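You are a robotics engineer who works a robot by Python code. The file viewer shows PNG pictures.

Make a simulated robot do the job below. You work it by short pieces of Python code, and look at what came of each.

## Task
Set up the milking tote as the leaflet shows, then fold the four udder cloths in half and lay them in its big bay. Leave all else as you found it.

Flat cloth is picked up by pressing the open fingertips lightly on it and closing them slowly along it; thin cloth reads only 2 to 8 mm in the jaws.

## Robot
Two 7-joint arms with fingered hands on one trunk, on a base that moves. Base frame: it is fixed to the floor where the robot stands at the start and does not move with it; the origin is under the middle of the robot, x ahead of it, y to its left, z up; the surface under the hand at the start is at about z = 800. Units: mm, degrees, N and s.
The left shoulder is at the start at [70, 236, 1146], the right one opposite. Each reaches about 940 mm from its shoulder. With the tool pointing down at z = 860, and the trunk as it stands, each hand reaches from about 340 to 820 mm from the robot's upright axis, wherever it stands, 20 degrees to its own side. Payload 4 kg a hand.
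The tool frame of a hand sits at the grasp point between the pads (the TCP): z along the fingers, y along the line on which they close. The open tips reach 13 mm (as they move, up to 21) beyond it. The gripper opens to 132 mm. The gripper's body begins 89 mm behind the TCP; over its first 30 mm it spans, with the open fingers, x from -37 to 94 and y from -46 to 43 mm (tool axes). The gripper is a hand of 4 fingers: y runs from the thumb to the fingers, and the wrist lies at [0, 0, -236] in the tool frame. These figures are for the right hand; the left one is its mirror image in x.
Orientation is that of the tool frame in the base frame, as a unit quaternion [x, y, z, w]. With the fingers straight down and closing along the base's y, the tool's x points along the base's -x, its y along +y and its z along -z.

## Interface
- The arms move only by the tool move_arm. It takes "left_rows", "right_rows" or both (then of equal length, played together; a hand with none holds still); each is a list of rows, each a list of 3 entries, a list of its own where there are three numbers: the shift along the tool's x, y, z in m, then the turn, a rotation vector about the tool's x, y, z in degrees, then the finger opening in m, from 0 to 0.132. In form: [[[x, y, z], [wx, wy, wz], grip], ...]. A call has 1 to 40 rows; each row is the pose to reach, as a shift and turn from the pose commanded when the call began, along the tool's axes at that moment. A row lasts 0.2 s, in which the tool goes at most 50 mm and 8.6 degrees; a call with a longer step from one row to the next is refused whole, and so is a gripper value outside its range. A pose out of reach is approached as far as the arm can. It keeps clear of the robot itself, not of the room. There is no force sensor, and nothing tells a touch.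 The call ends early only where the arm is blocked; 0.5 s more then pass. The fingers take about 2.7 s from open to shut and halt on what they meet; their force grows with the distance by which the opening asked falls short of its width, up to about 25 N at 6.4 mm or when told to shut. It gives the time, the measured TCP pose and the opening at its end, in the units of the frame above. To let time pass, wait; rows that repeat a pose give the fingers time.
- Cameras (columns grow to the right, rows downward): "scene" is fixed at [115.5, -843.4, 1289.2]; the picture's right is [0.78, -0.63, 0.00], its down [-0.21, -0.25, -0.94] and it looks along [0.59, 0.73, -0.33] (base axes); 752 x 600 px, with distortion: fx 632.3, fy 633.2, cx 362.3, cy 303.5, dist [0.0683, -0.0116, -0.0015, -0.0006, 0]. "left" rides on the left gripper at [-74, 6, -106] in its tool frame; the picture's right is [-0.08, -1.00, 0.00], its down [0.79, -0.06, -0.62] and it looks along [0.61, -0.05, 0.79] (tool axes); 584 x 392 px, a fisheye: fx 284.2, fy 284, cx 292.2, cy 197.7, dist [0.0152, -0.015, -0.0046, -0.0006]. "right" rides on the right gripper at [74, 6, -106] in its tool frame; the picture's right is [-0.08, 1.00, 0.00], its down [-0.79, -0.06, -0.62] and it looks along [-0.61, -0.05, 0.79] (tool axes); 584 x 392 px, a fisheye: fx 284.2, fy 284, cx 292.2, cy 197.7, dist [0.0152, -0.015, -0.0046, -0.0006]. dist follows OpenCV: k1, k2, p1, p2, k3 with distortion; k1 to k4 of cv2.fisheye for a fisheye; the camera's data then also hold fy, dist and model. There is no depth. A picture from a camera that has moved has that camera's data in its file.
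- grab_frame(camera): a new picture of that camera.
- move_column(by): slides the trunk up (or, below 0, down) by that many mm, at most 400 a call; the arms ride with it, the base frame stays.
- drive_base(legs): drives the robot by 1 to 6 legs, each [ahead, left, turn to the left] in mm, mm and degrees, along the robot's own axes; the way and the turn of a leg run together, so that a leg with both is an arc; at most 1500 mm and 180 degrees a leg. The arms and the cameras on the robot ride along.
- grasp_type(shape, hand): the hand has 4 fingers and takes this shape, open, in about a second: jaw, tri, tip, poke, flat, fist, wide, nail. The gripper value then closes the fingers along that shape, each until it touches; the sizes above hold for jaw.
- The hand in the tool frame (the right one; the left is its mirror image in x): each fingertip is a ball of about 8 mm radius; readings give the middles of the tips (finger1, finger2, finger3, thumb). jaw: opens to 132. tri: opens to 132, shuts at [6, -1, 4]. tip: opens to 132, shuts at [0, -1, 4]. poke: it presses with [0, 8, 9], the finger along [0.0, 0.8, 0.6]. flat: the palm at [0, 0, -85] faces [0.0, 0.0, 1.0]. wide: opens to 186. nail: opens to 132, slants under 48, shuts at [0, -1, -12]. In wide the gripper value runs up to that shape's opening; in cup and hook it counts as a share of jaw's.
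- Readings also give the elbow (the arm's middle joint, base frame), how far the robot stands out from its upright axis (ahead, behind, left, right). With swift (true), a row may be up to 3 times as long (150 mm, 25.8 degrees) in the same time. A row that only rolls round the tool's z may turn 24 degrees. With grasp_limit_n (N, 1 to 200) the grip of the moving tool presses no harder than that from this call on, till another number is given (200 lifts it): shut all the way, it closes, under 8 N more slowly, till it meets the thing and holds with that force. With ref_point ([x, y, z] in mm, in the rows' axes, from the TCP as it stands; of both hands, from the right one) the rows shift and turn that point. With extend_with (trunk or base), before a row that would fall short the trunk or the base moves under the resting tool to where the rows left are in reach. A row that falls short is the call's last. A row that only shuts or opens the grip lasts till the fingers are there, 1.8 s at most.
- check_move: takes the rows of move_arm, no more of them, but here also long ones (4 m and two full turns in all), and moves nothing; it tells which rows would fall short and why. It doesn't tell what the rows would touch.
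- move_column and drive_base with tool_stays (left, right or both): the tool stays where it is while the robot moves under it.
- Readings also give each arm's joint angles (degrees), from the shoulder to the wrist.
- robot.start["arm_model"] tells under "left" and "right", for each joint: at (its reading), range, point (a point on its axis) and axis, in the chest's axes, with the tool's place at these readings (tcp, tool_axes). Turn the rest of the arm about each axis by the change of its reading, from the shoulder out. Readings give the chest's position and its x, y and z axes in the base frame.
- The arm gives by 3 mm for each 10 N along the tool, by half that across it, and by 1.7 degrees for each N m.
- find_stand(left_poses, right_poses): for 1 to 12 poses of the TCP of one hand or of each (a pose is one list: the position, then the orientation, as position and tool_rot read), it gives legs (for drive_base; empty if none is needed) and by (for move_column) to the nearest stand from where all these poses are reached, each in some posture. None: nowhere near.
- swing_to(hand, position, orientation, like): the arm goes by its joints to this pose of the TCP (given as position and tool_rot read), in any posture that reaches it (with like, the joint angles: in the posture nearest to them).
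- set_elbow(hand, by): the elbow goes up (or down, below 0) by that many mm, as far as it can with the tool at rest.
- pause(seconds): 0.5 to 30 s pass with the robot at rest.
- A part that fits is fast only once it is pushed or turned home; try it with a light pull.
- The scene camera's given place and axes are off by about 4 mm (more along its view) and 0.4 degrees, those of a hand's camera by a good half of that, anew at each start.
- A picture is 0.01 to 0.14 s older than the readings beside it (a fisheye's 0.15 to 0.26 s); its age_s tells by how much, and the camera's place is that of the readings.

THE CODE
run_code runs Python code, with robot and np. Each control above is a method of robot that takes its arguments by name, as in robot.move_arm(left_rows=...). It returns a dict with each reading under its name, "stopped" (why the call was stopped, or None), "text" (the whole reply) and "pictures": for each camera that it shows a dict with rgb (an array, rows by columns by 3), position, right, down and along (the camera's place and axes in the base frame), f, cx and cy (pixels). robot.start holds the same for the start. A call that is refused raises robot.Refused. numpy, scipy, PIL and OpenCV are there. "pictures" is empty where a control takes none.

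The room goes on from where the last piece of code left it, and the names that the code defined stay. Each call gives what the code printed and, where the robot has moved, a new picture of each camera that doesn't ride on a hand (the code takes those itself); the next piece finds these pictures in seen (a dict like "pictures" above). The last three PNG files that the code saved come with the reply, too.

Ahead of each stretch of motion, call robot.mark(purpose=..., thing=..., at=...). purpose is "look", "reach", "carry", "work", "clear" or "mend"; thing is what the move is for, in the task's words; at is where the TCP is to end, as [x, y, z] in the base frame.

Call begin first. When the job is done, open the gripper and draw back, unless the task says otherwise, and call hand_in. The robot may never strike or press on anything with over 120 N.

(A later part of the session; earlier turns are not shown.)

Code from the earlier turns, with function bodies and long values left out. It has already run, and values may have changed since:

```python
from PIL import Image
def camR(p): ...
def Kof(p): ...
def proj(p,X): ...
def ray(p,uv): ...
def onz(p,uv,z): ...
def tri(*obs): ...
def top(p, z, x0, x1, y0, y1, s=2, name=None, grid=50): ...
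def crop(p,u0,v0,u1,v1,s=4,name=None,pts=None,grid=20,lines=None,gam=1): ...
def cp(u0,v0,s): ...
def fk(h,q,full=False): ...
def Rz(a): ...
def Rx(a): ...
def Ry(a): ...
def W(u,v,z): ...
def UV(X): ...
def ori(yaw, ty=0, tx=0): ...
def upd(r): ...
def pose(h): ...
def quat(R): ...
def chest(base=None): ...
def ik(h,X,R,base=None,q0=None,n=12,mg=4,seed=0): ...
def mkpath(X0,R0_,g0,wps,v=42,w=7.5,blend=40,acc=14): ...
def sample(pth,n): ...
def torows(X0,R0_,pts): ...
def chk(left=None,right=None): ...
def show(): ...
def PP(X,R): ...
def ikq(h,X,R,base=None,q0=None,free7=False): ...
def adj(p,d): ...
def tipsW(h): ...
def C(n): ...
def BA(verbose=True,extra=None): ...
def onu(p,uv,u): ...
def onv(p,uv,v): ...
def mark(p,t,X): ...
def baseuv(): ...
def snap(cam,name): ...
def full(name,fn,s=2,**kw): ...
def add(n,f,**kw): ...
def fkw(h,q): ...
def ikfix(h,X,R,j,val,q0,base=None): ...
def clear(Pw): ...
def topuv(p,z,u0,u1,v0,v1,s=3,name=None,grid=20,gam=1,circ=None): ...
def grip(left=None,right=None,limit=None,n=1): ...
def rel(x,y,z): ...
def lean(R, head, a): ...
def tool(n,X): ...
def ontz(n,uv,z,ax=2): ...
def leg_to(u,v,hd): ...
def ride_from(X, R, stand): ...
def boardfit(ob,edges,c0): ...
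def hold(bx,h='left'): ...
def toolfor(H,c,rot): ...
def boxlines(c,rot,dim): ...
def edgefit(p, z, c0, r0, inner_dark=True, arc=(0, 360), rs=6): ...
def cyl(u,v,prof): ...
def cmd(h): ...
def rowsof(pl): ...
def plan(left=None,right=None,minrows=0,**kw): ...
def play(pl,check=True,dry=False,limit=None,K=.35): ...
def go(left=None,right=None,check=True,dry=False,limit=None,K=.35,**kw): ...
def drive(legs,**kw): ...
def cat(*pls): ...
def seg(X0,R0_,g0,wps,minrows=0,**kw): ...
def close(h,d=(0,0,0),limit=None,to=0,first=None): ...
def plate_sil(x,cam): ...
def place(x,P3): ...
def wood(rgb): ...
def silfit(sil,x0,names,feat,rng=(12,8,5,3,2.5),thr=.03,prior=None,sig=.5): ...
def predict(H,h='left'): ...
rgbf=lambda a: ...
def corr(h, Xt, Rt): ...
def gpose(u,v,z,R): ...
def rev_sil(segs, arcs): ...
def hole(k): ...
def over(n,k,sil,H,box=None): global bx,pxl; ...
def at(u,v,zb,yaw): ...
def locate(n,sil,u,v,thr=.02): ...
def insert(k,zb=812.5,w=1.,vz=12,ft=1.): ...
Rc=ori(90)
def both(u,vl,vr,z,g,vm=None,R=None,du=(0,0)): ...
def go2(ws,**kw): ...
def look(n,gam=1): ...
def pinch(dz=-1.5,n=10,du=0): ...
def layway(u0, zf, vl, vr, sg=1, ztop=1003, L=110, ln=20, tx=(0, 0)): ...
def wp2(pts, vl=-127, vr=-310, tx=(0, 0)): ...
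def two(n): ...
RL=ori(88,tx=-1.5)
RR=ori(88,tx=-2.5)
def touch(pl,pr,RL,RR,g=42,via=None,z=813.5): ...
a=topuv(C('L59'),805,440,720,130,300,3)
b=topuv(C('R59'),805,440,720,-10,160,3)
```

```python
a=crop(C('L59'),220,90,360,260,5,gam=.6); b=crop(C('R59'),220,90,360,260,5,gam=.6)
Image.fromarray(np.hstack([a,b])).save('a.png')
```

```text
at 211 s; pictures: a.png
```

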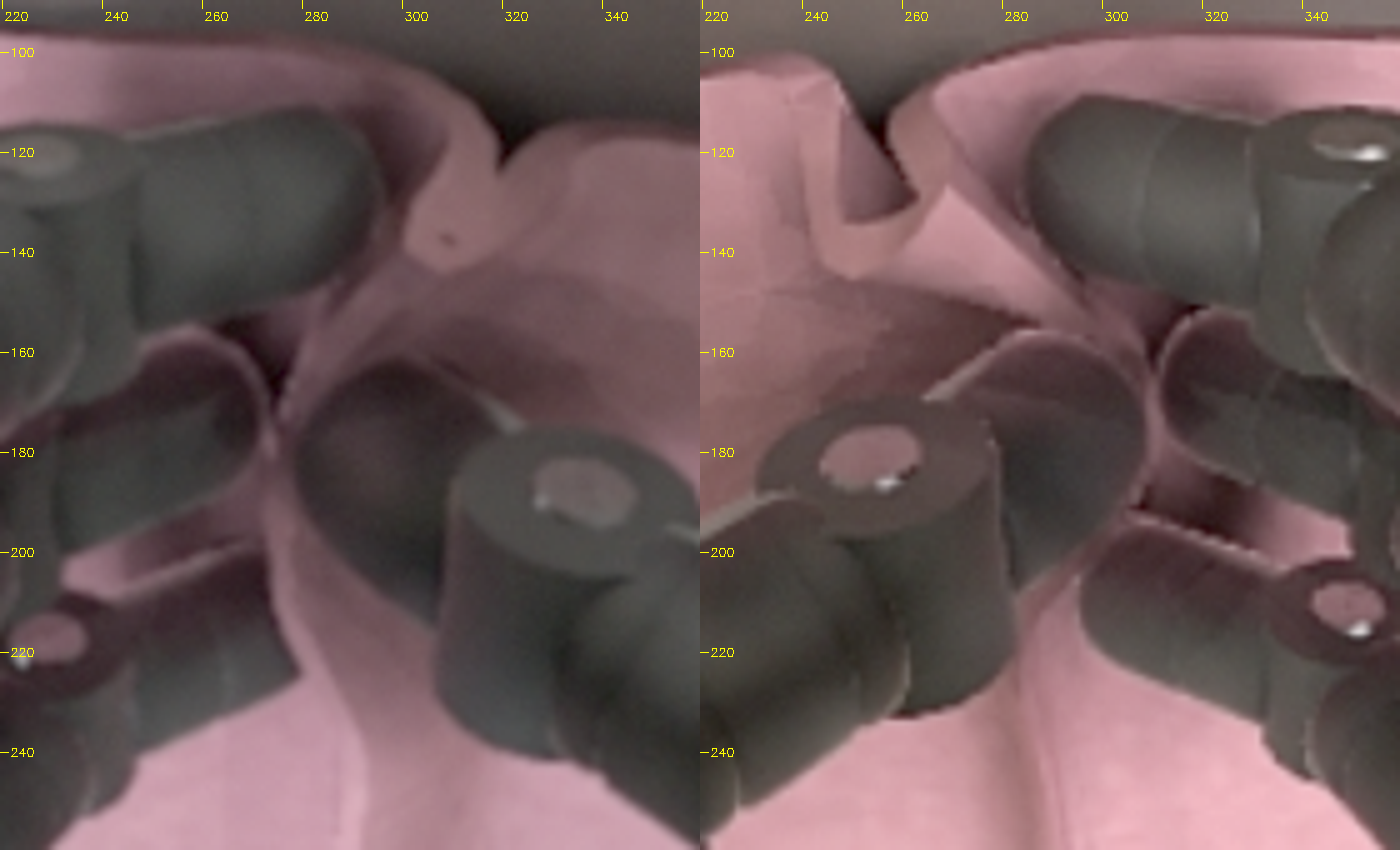

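```python
mark('work','pink udder cloth: fold in half by lifting its middle',W(570,139,1010))
go(left=[(W(580,230,868),ori(88.5,tx=-1),0,14)],right=[(W(575,50,868),ori(88.5,tx=-1.5),0,14)])
look('60')
a=crop(C('L60'),220,70,360,260,4,gam=.6); b=crop(C('R60'),220,70,360,260,4,gam=.6)
Image.fromarray(np.hstack([a,b])).save('b.png')
```

```text
left rows 5 err [1.1 3.3 0. ] [-0.33  0.2  -0.23] stopped None
right rows 5 err [ 2.   2.9 -0.4] [-0.29  0.02  0.27] stopped None
left 5.1 [[-22.9, 3.0, 1.3], [0.1, 14.6, 5.7], [23.1, 6.0, 3.0], [0.0, -4.1, 0.0]]
right 2.6 [[22.8, 0.9, 2.1], [-0.1, 13.5, 6.9], [-23.6, 4.0, 3.2], [0.3, -3.7, 0.3]]
at 213 s; pictures: scene, a.png, b.png
```

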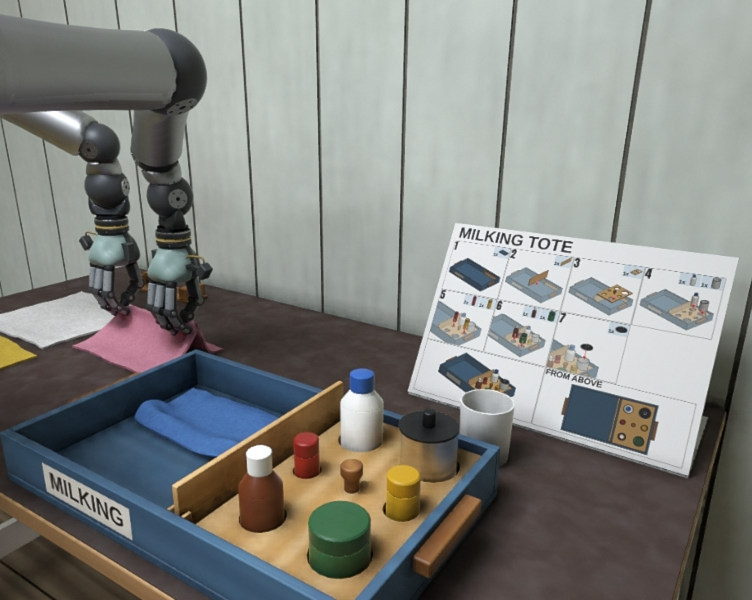

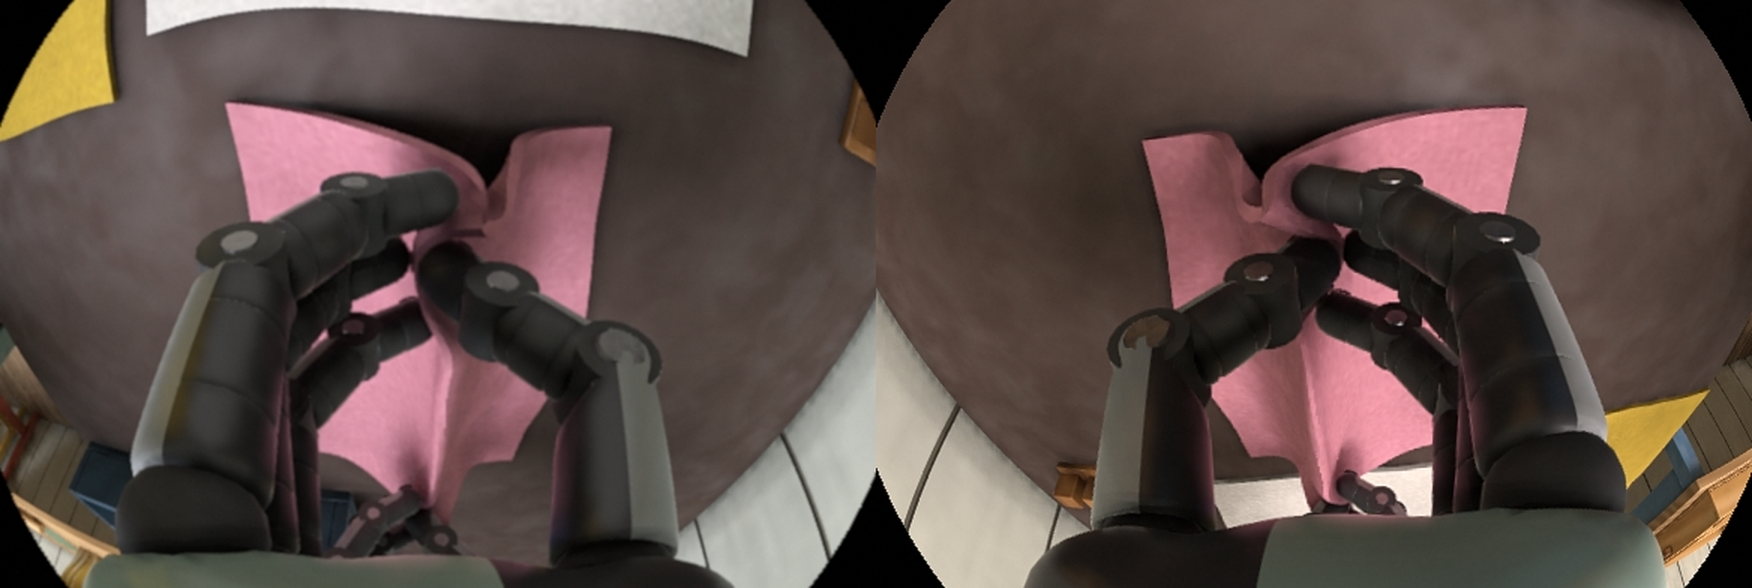

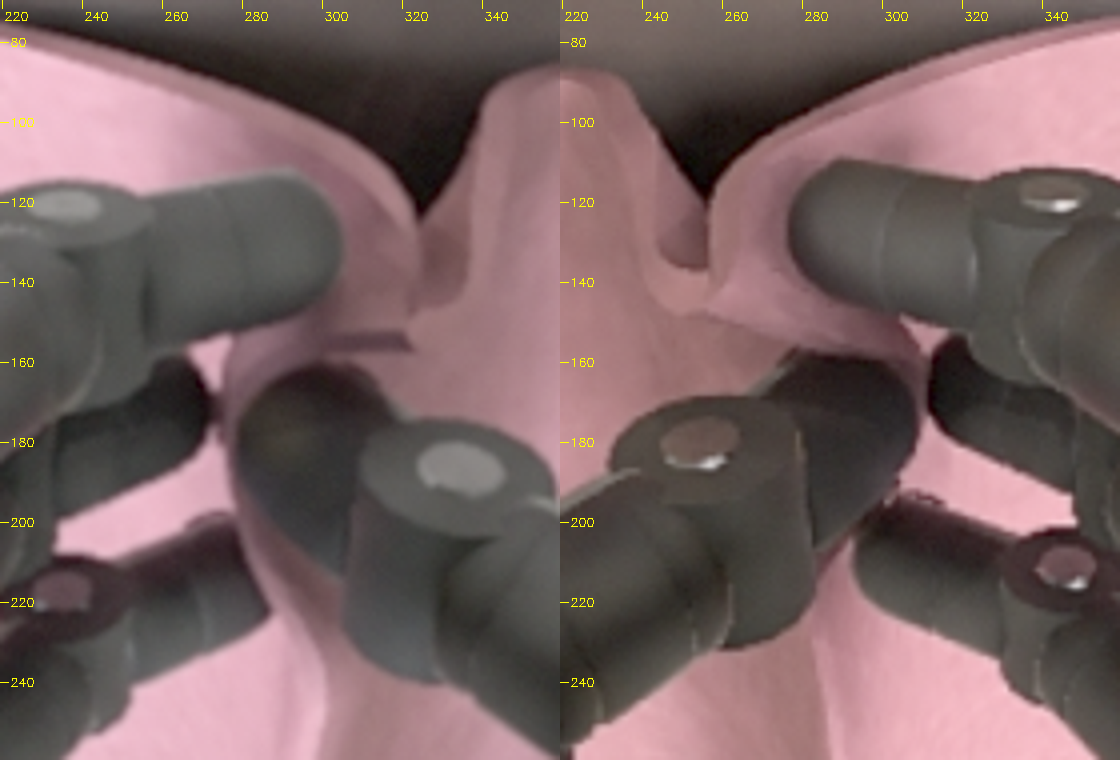

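```python
go(left=[(W(566,229,1015),Rc,0,30)],right=[(W(565,49,1015),Rc,0,30)])
show(); look('61')
crop(C('S61'),60,190,260,400,4,'b.png')
for base in [(-90,-150,0.4,1295),(-80,-130,0.4,1295)]:
    print(base)
    for u,z,ln in [(471,1010,0),(471,950,0),(379,855,-22)]:
        print([ (round(float(e),1),round(m)) for e,q,m in [ikq(h,W(u,v,z),lean(Rc,180,ln),base=base,q0=[95,10,-120,100,-60,0,0]) for h,v in(('left',-128),('right',-308))]])
```

```text
left rows 7 err [ 0.8  1.3 -3.2] [ 0.09  0.07 -0.02] stopped None
right rows 7 err [0.9 2.9 1.2] [0.09 0.07 0.07] stopped None
left uvz [ 566.8  230.3 1011.8] yaw 90.0 z [-0.  0. -1.] grip 4.8 q [113.2, 27.1, -119.8, 94.3, -69.8, 18.9, -25.0] elbow [ 373.  429. 1407.]
right uvz [ 565.9   51.9 1016.2] yaw 90.1 z [-0.  0. -1.] grip 1.5 q [110.4, 6.5, -115.0, 83.1, -69.6, 22.6, -13.4] elbow [ 405. -185. 1404.]
base uv [ 2.14 58.63] hd 0.2 chest z 1295.1 t 214.4 stopped None
left 4.8 [[-22.9, 3.0, 1.3], [0.1, 14.6, 5.7], [22.9, 5.2, 3.6], [0.0, -4.1, 0.0]]
right 1.5 [[22.7, 0.6, 2.2], [-0.1, 13.5, 6.9], [-23.6, 4.0, 3.2], [0.3, -3.7, 0.3]]
(-90, -150, 0.4, 1295)
[(0.0, 21), (0.0, 20)]
[(0.0, 23), (0.0, 21)]
[(0.0, 22), (0.0, 23)]
(-80, -130, 0.4, 1295)
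[(0.0, 20), (0.0, 20)]
[(0.0, 23), (0.0, 21)]
[(0.0, 21), (0.0, 20)]
at 214 s; pictures: scene, a.png, b.png
```

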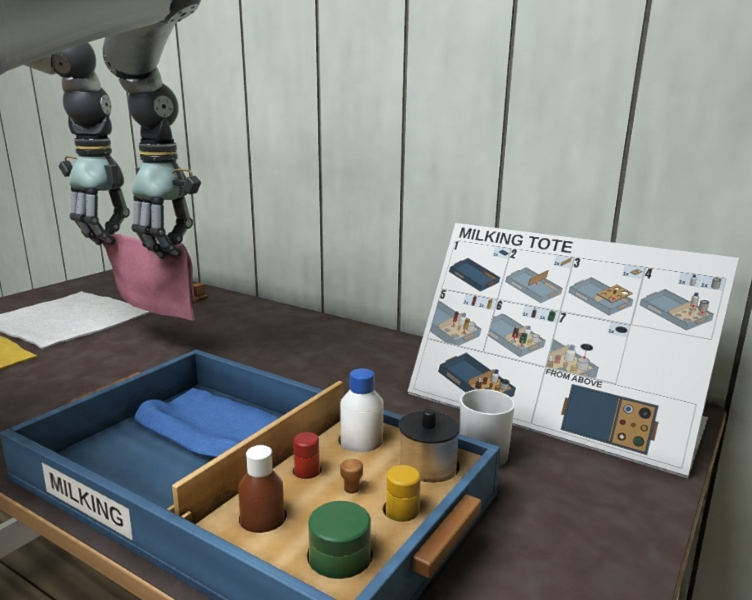

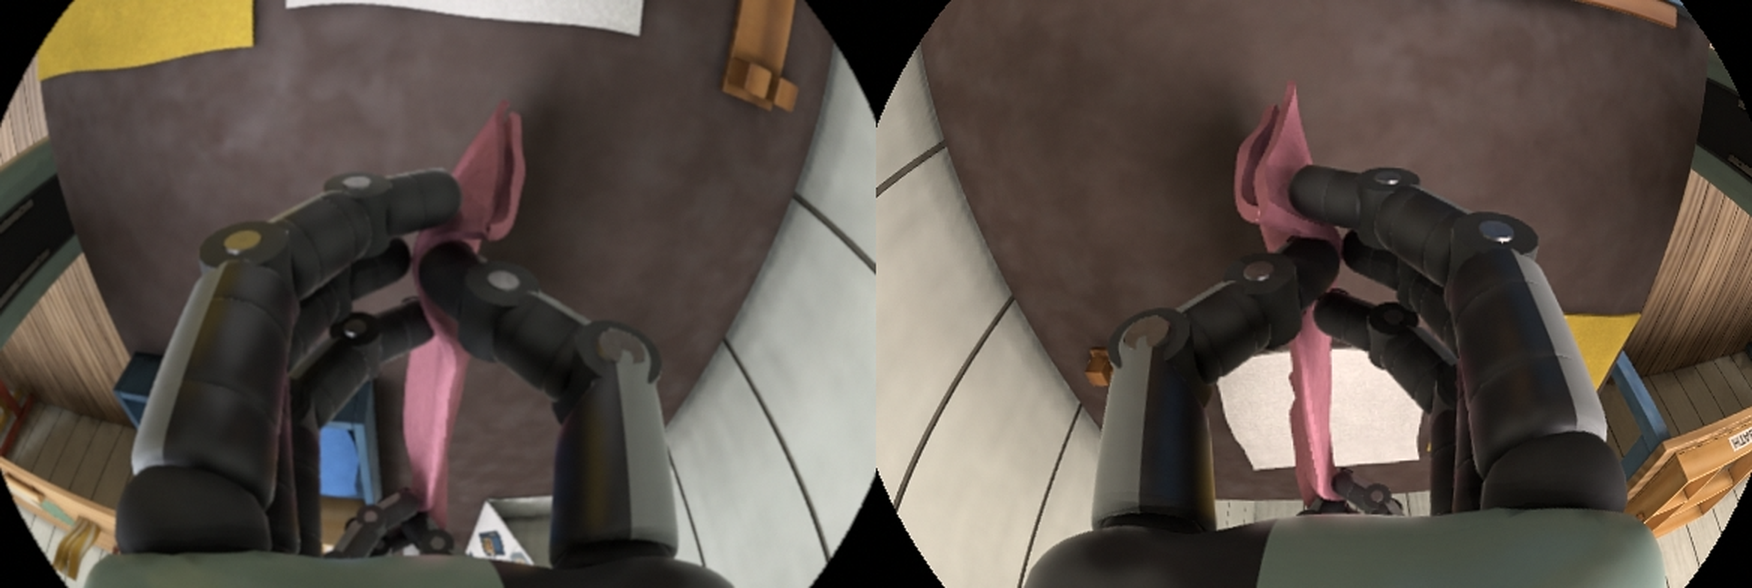

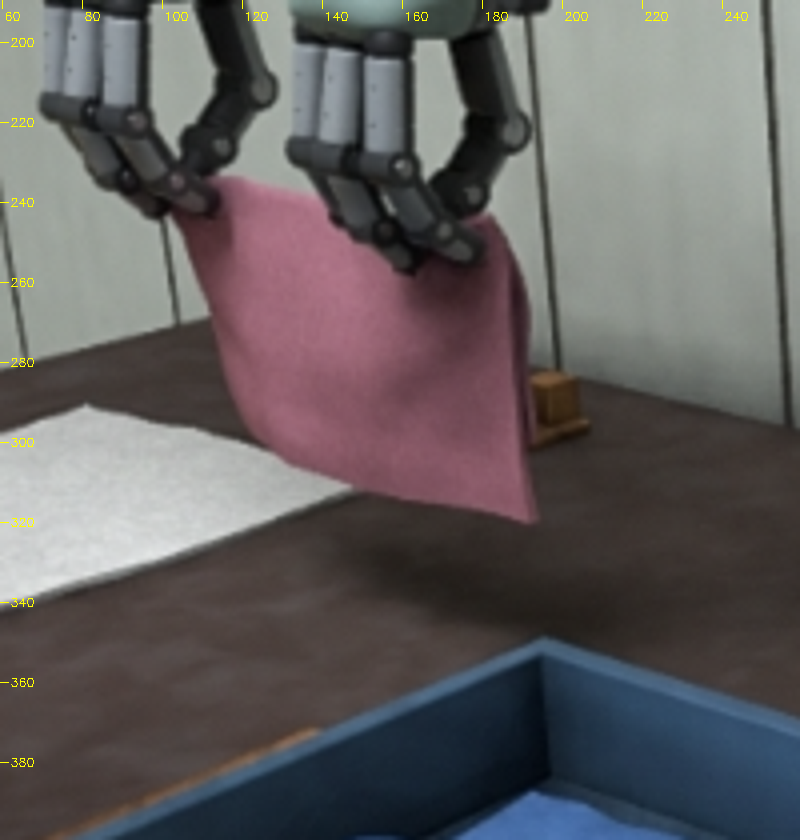

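```python
X,e=tri((C('S61'),(193.3,319.5)),(C('R61'),(277.3,55))); print(UV(X).round(1),e)
zb=X[2]
print([UV(onz(C('S61'),p,zb)).round() for p in [(124,299),(133,306),(155,313),(175,316)]])
print([UV(onz(C('L61'),p,zb)).round() for p in [(336,67),(343,75)]])
assert zb>880
mark('carry','pink udder cloth to the big bay',W(379,-218,855))
drive([leg_to(-85,-140,0.3)]); show(); look('62')
```

```text
[576.7  17.6 887.2] [0.9, 0.9]
[array([578., 215., 887.]), array([562., 166., 887.]), array([560., 100., 887.]), array([571.,  58., 887.])]
[array([601., 259., 887.]), array([607., 253., 887.])]
left uvz [ 480.6   30.4 1013.3] yaw 90.0 z [-0.  0. -1.] grip 4.8 q [113.2, 27.0, -119.8, 94.3, -69.8, 18.9, -25.0] elbow [ 285.  233. 1406.]
right uvz [ 479.2 -147.7 1014.8] yaw 90.1 z [-0.  0. -1.] grip 1.5 q [110.2, 6.4, -115.1, 83.0, -69.6, 22.6, -13.5] elbow [ 319. -382. 1403.]
base uv [ -83.36 -139.6 ] hd 0.5 chest z 1295.4 t 216.8 stopped None
left 4.8 [[-22.9, 3.0, 1.3], [0.1, 14.6, 5.7], [22.9, 5.2, 3.6], [0.0, -4.1, 0.0]]
right 1.5 [[22.7, 0.6, 2.2], [-0.1, 13.5, 6.9], [-23.6, 4.0, 3.2], [0.3, -3.7, 0.3]]
at 217 s; pictures: scene, a.png
```

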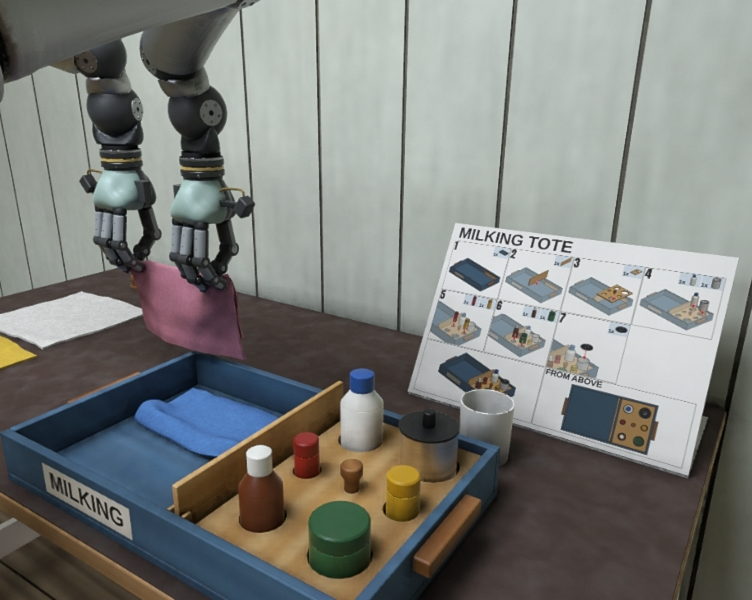

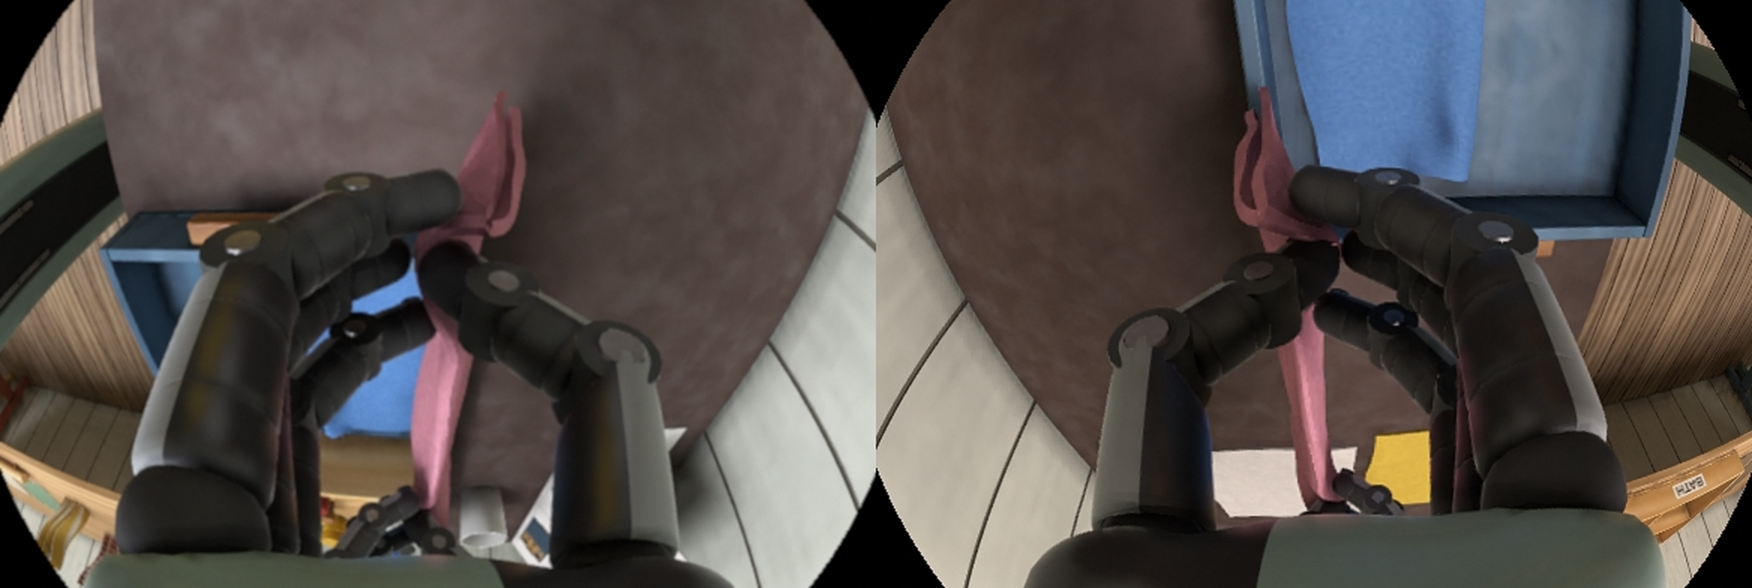

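```python
w=wp2([(455,1013,0,0,32),(457,984,0,0,20),(477,958,0,0,16),(470,944,-3,0,14),(445,922,-8,0,16),(400,884,-16,0,16),(364,860,-22,0,12)],vl=-127,vr=-306)
go(left=w['left'],right=w['right'],blend=20)
look('63',gam=.8)
crop(C('S63'),80,250,380,560,3,'b.png',gam=.8)
topuv(C('L63'),828,320,520,-260,-60,4,'c.png',gam=.8)
```

```text
left rows 21 err [-0.6 -0.9 -1. ] [-0.17  0.29 -0.16] stopped None
right rows 21 err [-1.1 -1.2  0.5] [ 0.36 -0.05 -0.13] stopped None
left 4.7 [[-23.1, 1.8, 1.9], [0.1, 14.6, 5.7], [22.9, 5.2, 3.6], [0.0, -4.1, 0.0]]
right 1.4 [[22.7, 0.6, 2.2], [-0.1, 13.5, 6.9], [-22.1, 2.8, 2.8], [0.3, -3.7, 0.3]]
at 222 s; pictures: scene, a.png, b.png, c.png
```

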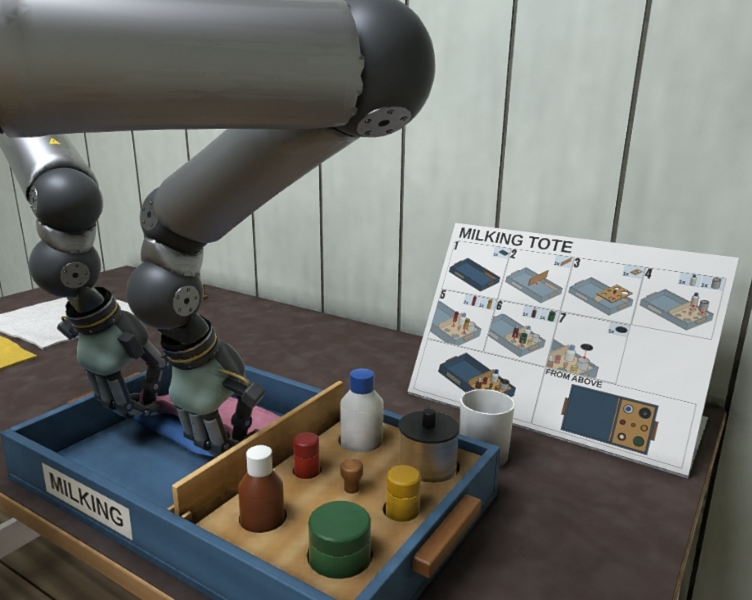

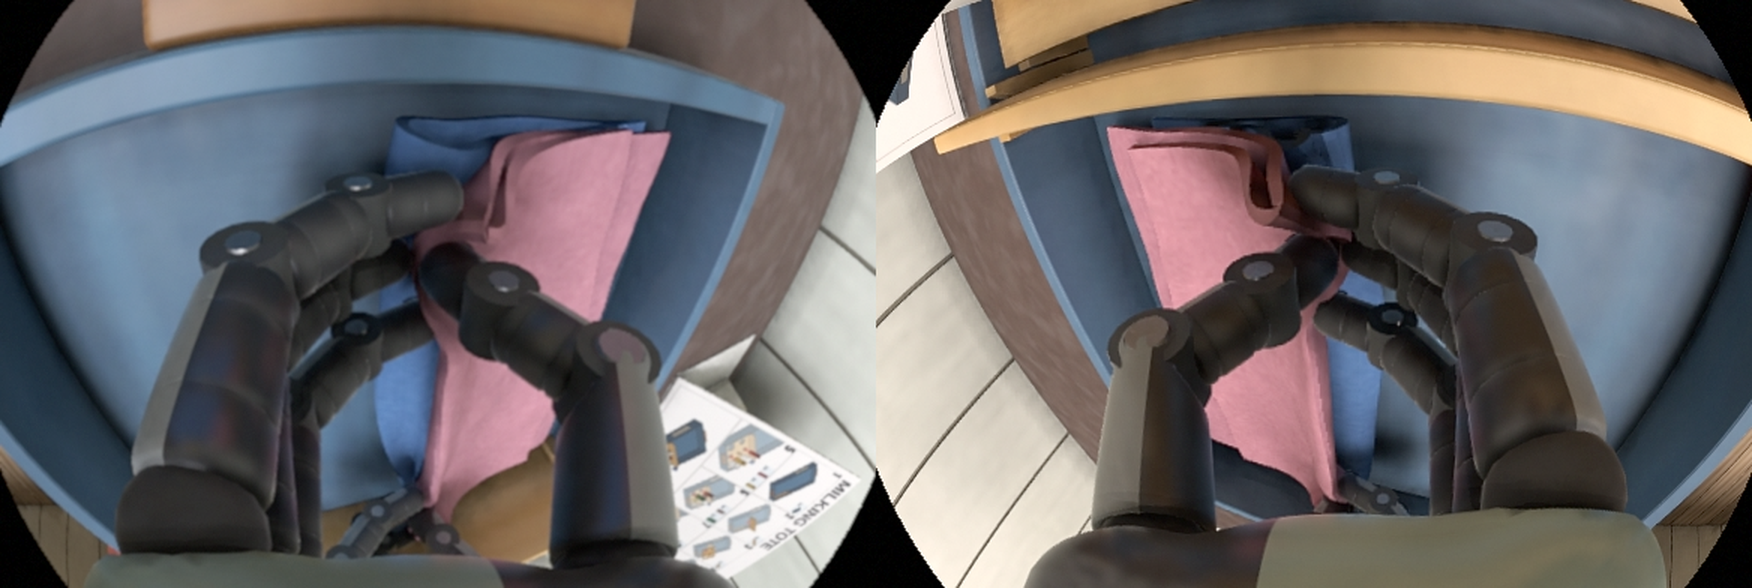

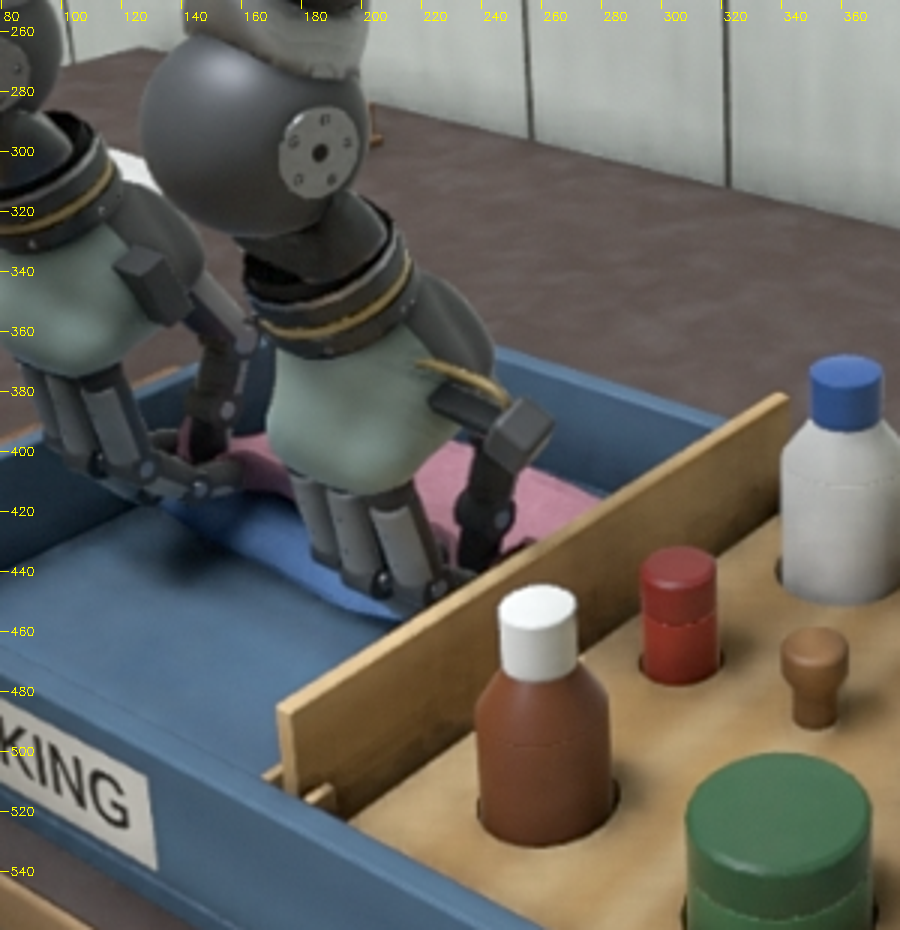

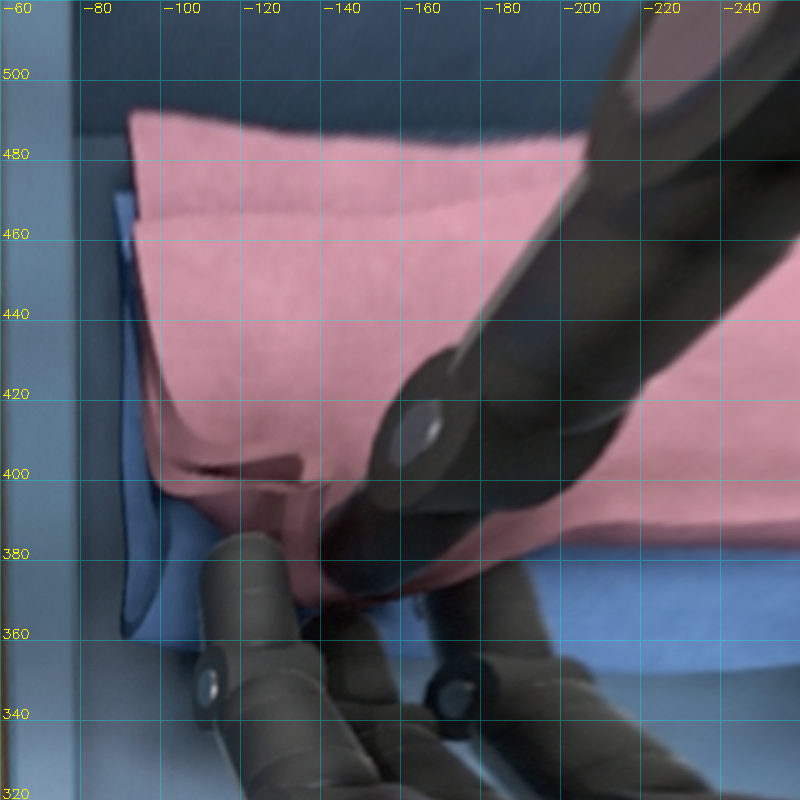

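```python
L=C('L63');Rr=C('R63')
a=crop(L,290,70,470,200,4,gam=.7); b=crop(Rr,140,70,320,200,4,gam=.7)
Image.fromarray(np.hstack([a,b])).save('a.png')
topuv(Rr,828,320,520,-370,-170,4,'b.png',gam=.8)
for nm,c,px,z in [('L low',L,(447,88),825),('L up',L,(421,88),829),('R low',Rr,(154,84.5),825),('R up',Rr,(167,98),830)]: print(nm,UV(onz(c,px,z)).round(1))
```

```text
L low [496.1 -93.2 825. ]
L up [463.4 -94.  829. ]
R low [ 479.1 -342.9  825. ]
R up [ 463.5 -333.8  830. ]
at 222 s; pictures: a.png, b.png
```

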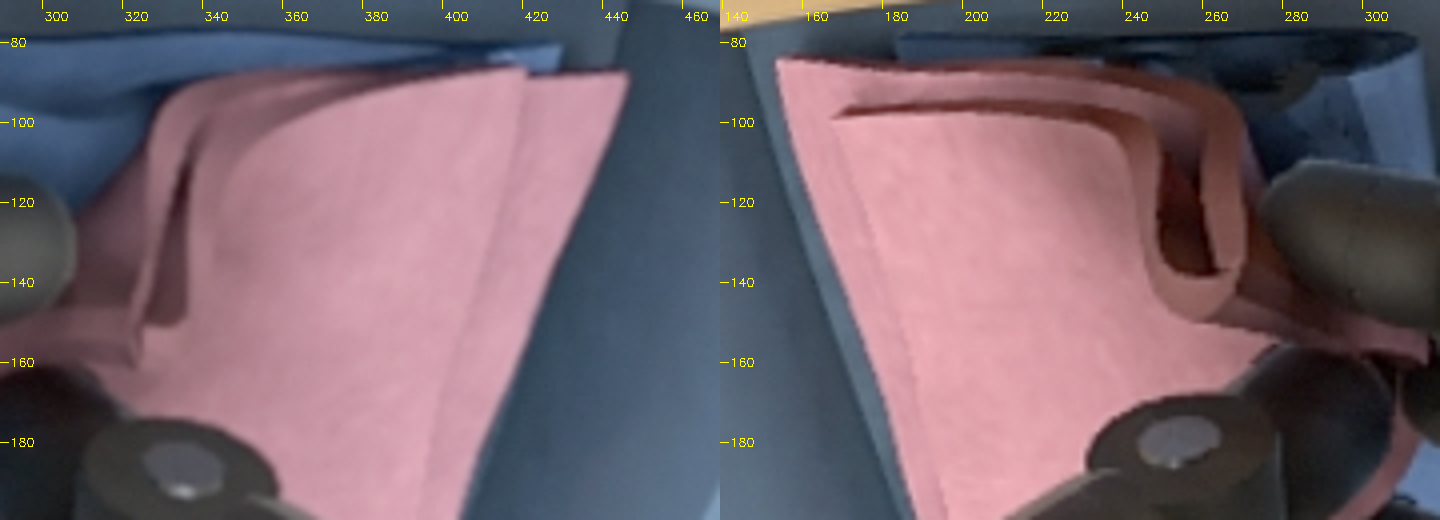

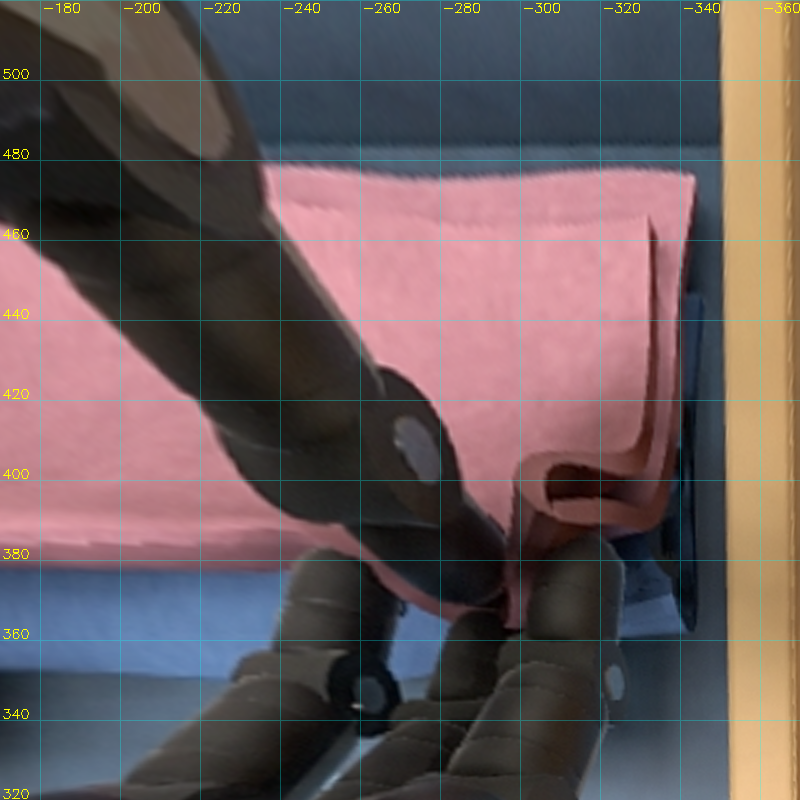

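```python
mark('mend','pink udder cloth: bring its free edges together',W(386,-217,861))
w=wp2([(412,898,-14,0,26),(477,947,0,0,22)],vl=-127,vr=-306)
go(left=w['left'],right=w['right'],blend=30)
look('64',gam=.8)
crop(C('S64'),80,250,380,560,3,'b.png',gam=.8)
a=crop(C('L64'),270,40,400,180,5,gam=.7); b=crop(C('R64'),200,40,330,180,5,gam=.7)
Image.fromarray(np.hstack([a,b])).save('c.png')
```

```text
left rows 8 err [ 0.3 -0.8  1. ] [ 0.    0.   -0.18] stopped None
right rows 8 err [-1.1  0.1  0. ] [0.   0.   0.33] stopped None
left 4.1 [[-23.1, 1.8, 1.9], [0.1, 14.6, 5.7], [22.9, 5.2, 3.6], [0.0, -4.1, 0.0]]
right 1.3 [[22.7, 0.6, 2.2], [-0.1, 14.7, 7.0], [-22.1, 2.8, 2.8], [0.1, -2.8, -0.4]]
at 224 s; pictures: scene, a.png, b.png, c.png
```

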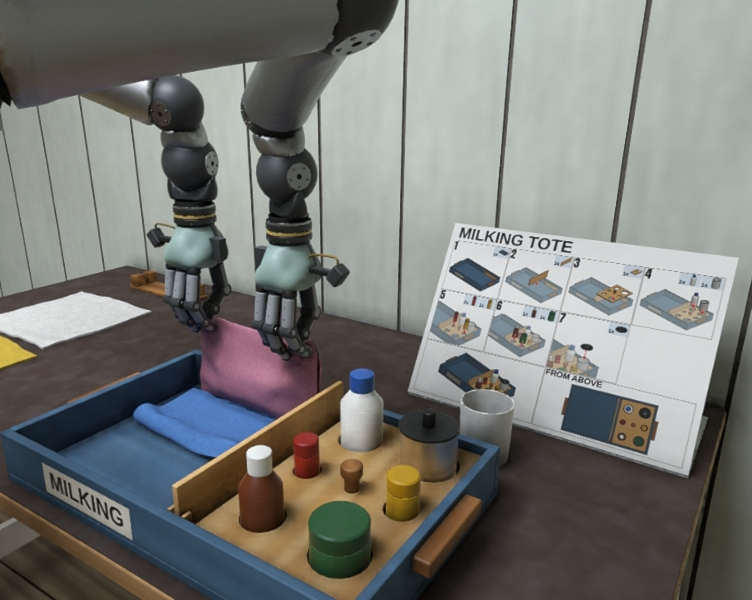

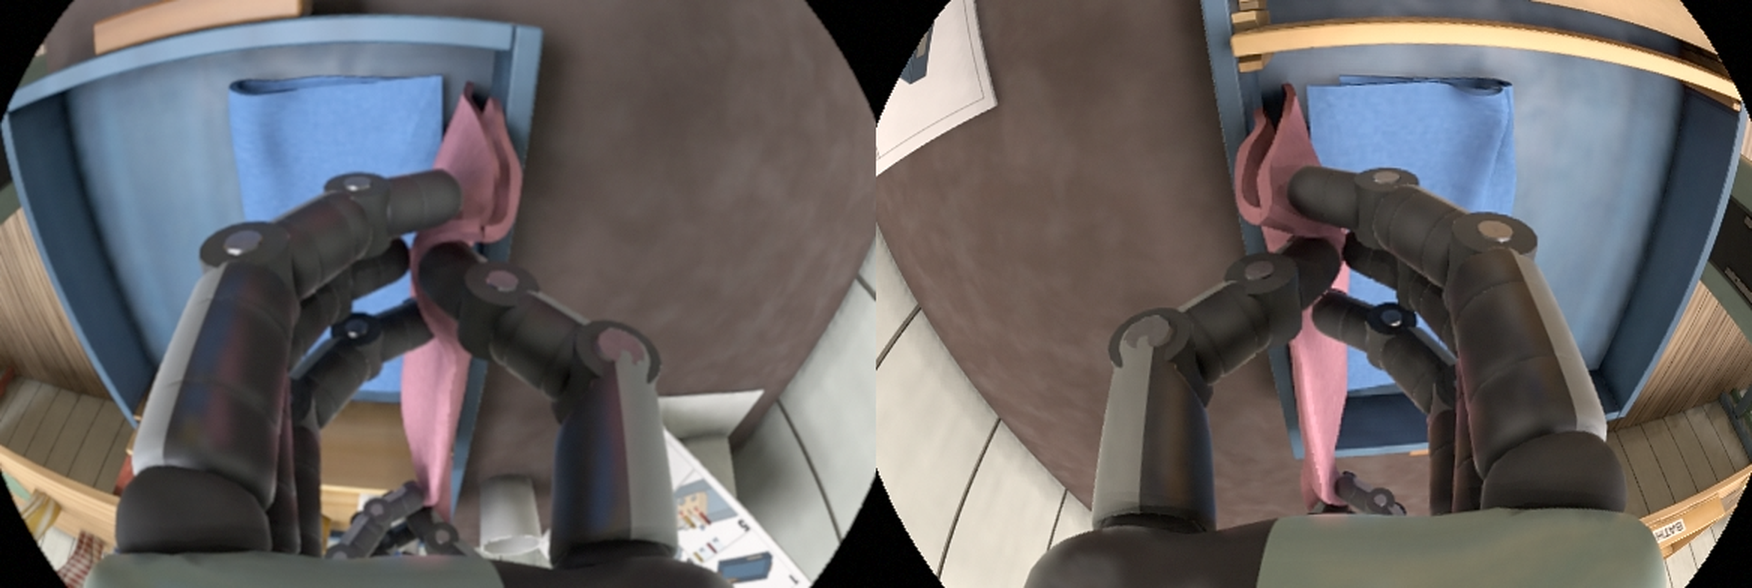

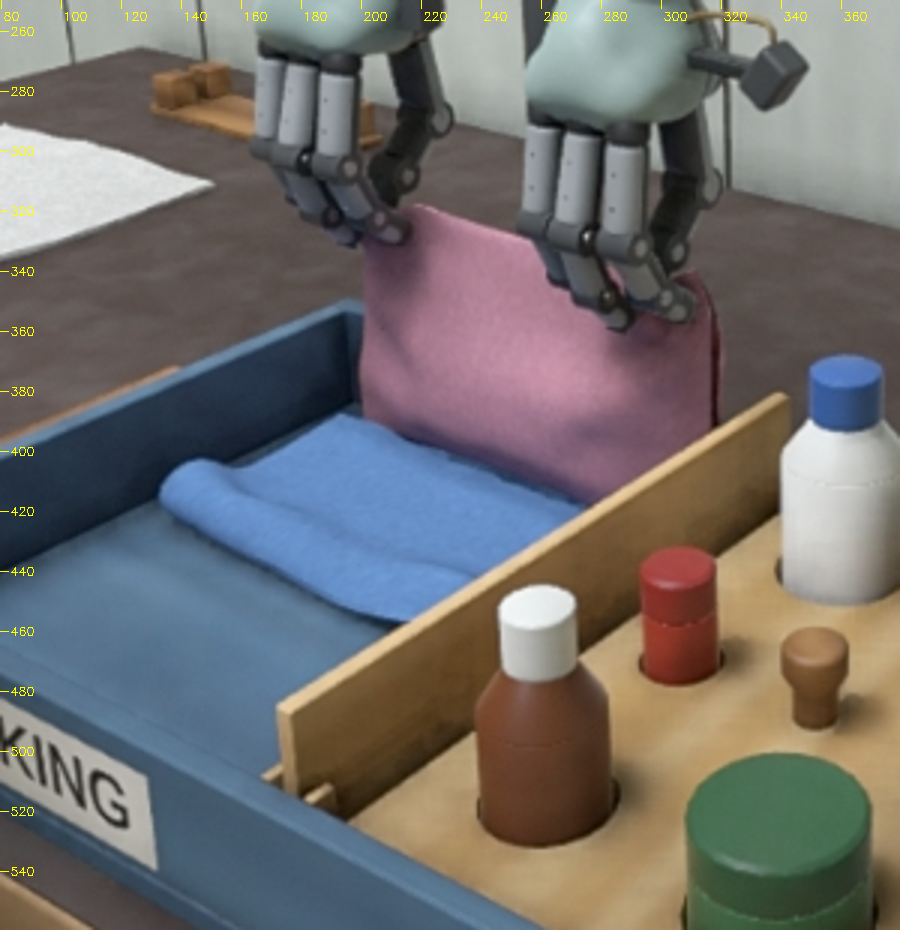

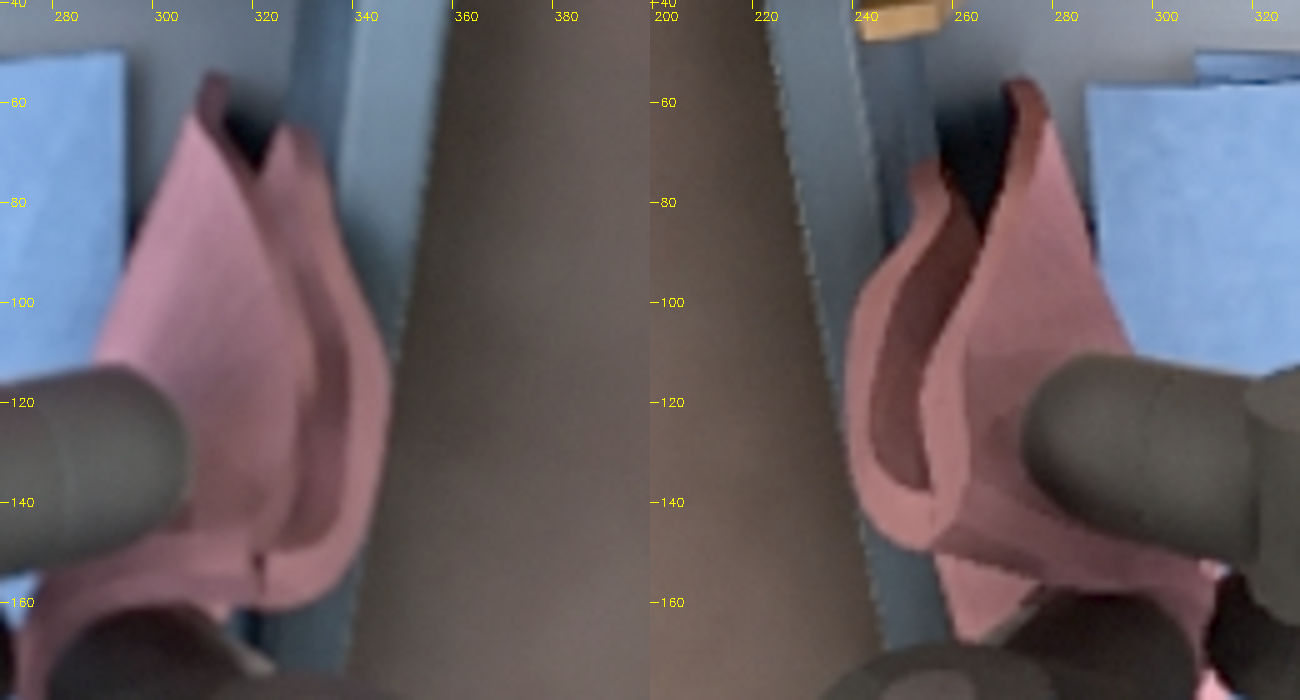

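```python
w=wp2([(472,931,-3,0,12),(450,911,-8,0,16),(415,882,-16,0,16),(387,861,-22,0,12)],vl=-127,vr=-306)
go(left=w['left'],right=w['right'],blend=16)
look('65',gam=.8)
a=topuv(C('L65'),828,340,520,-220,-70,4,gam=.8); b=topuv(C('R65'),828,340,520,-370,-220,4,gam=.8)
Image.fromarray(np.hstack([a,b])).save('b.png')
```

```text
left rows 10 err [-0.7  0.   1.4] [ 0.12 -0.03  0.24] stopped None
right rows 10 err [-1.1 -0.6  0.8] [-0.28  0.13  0.24] stopped None
left 3.0 [[-23.1, 1.8, 1.9], [0.1, 14.6, 5.7], [22.9, 5.2, 3.6], [-0.1, -4.1, 0.9]]
right 1.0 [[22.7, 0.6, 2.2], [-0.1, 14.7, 7.0], [-22.1, 2.8, 2.8], [0.8, -4.4, 0.3]]
at 227 s; pictures: scene, a.png, b.png
```

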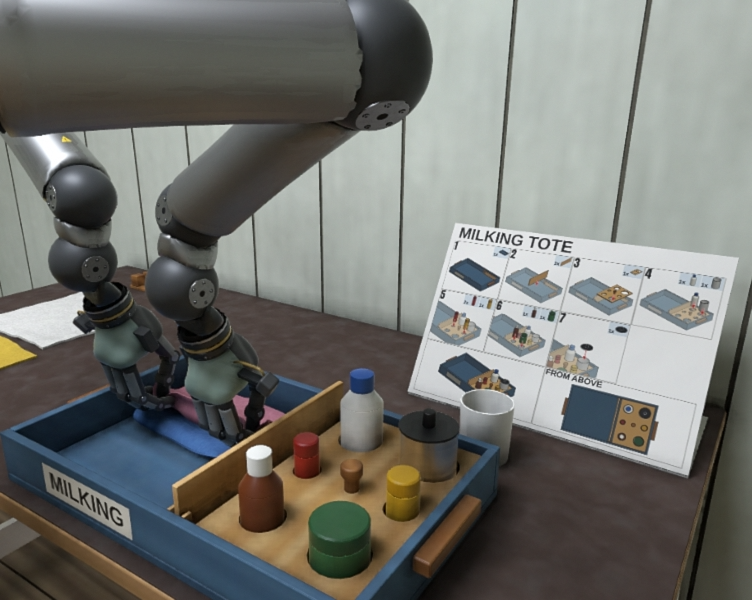

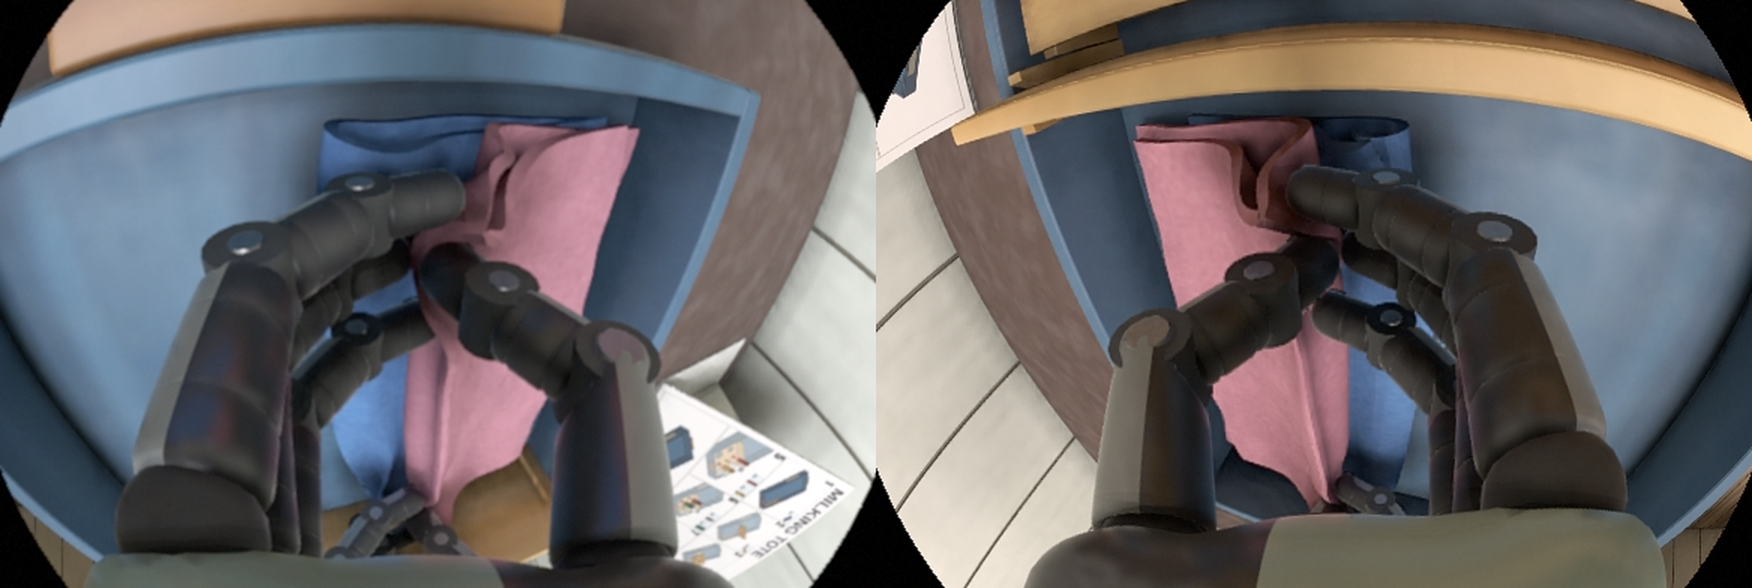

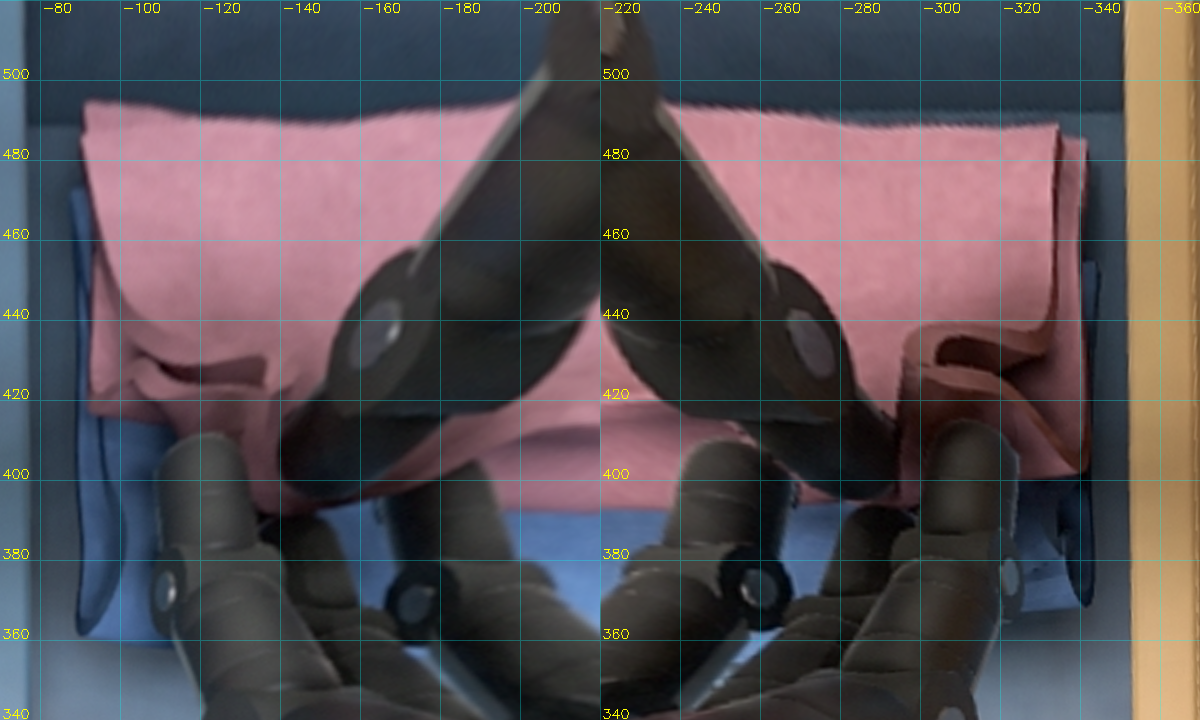

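```python
mark('clear','pink udder cloth',W(340,-217,905))
w3=wp2([(372,859,-19,18,5),(348,858,-11,42,8),(338,866,-7,42,12),(336,905,-2,42,22)],vl=-127,vr=-306)
go(left=w3['left'],right=w3['right'],blend=12)
look('66',gam=.8)
a=topuv(C('L66'),830,330,520,-220,-70,4,gam=.8); b=topuv(C('R66'),830,330,520,-370,-220,4,gam=.8)
Image.fromarray(np.hstack([a,b])).save('b.png')
crop(C('S66'),80,300,380,520,4,'c.png',gam=.8)
```

```text
left rows 14 err [ 0.5 -0.4  0.7] [ 0.08 -0.22  0.07] stopped None
right rows 14 err [ 1.  -1.6 -0.2] [-0.03  0.12 -0.18] stopped None
left 39.8 [[-23.3, 29.0, 4.8], [-0.2, 28.3, 4.6], [23.3, 29.1, 5.7], [0.1, -30.2, 4.1]]
right 40.4 [[22.9, 29.2, 4.4], [0.2, 29.4, 4.2], [-23.3, 29.4, 5.9], [-0.1, -29.7, 3.4]]
at 230 s; pictures: scene, a.png, b.png, c.png
```

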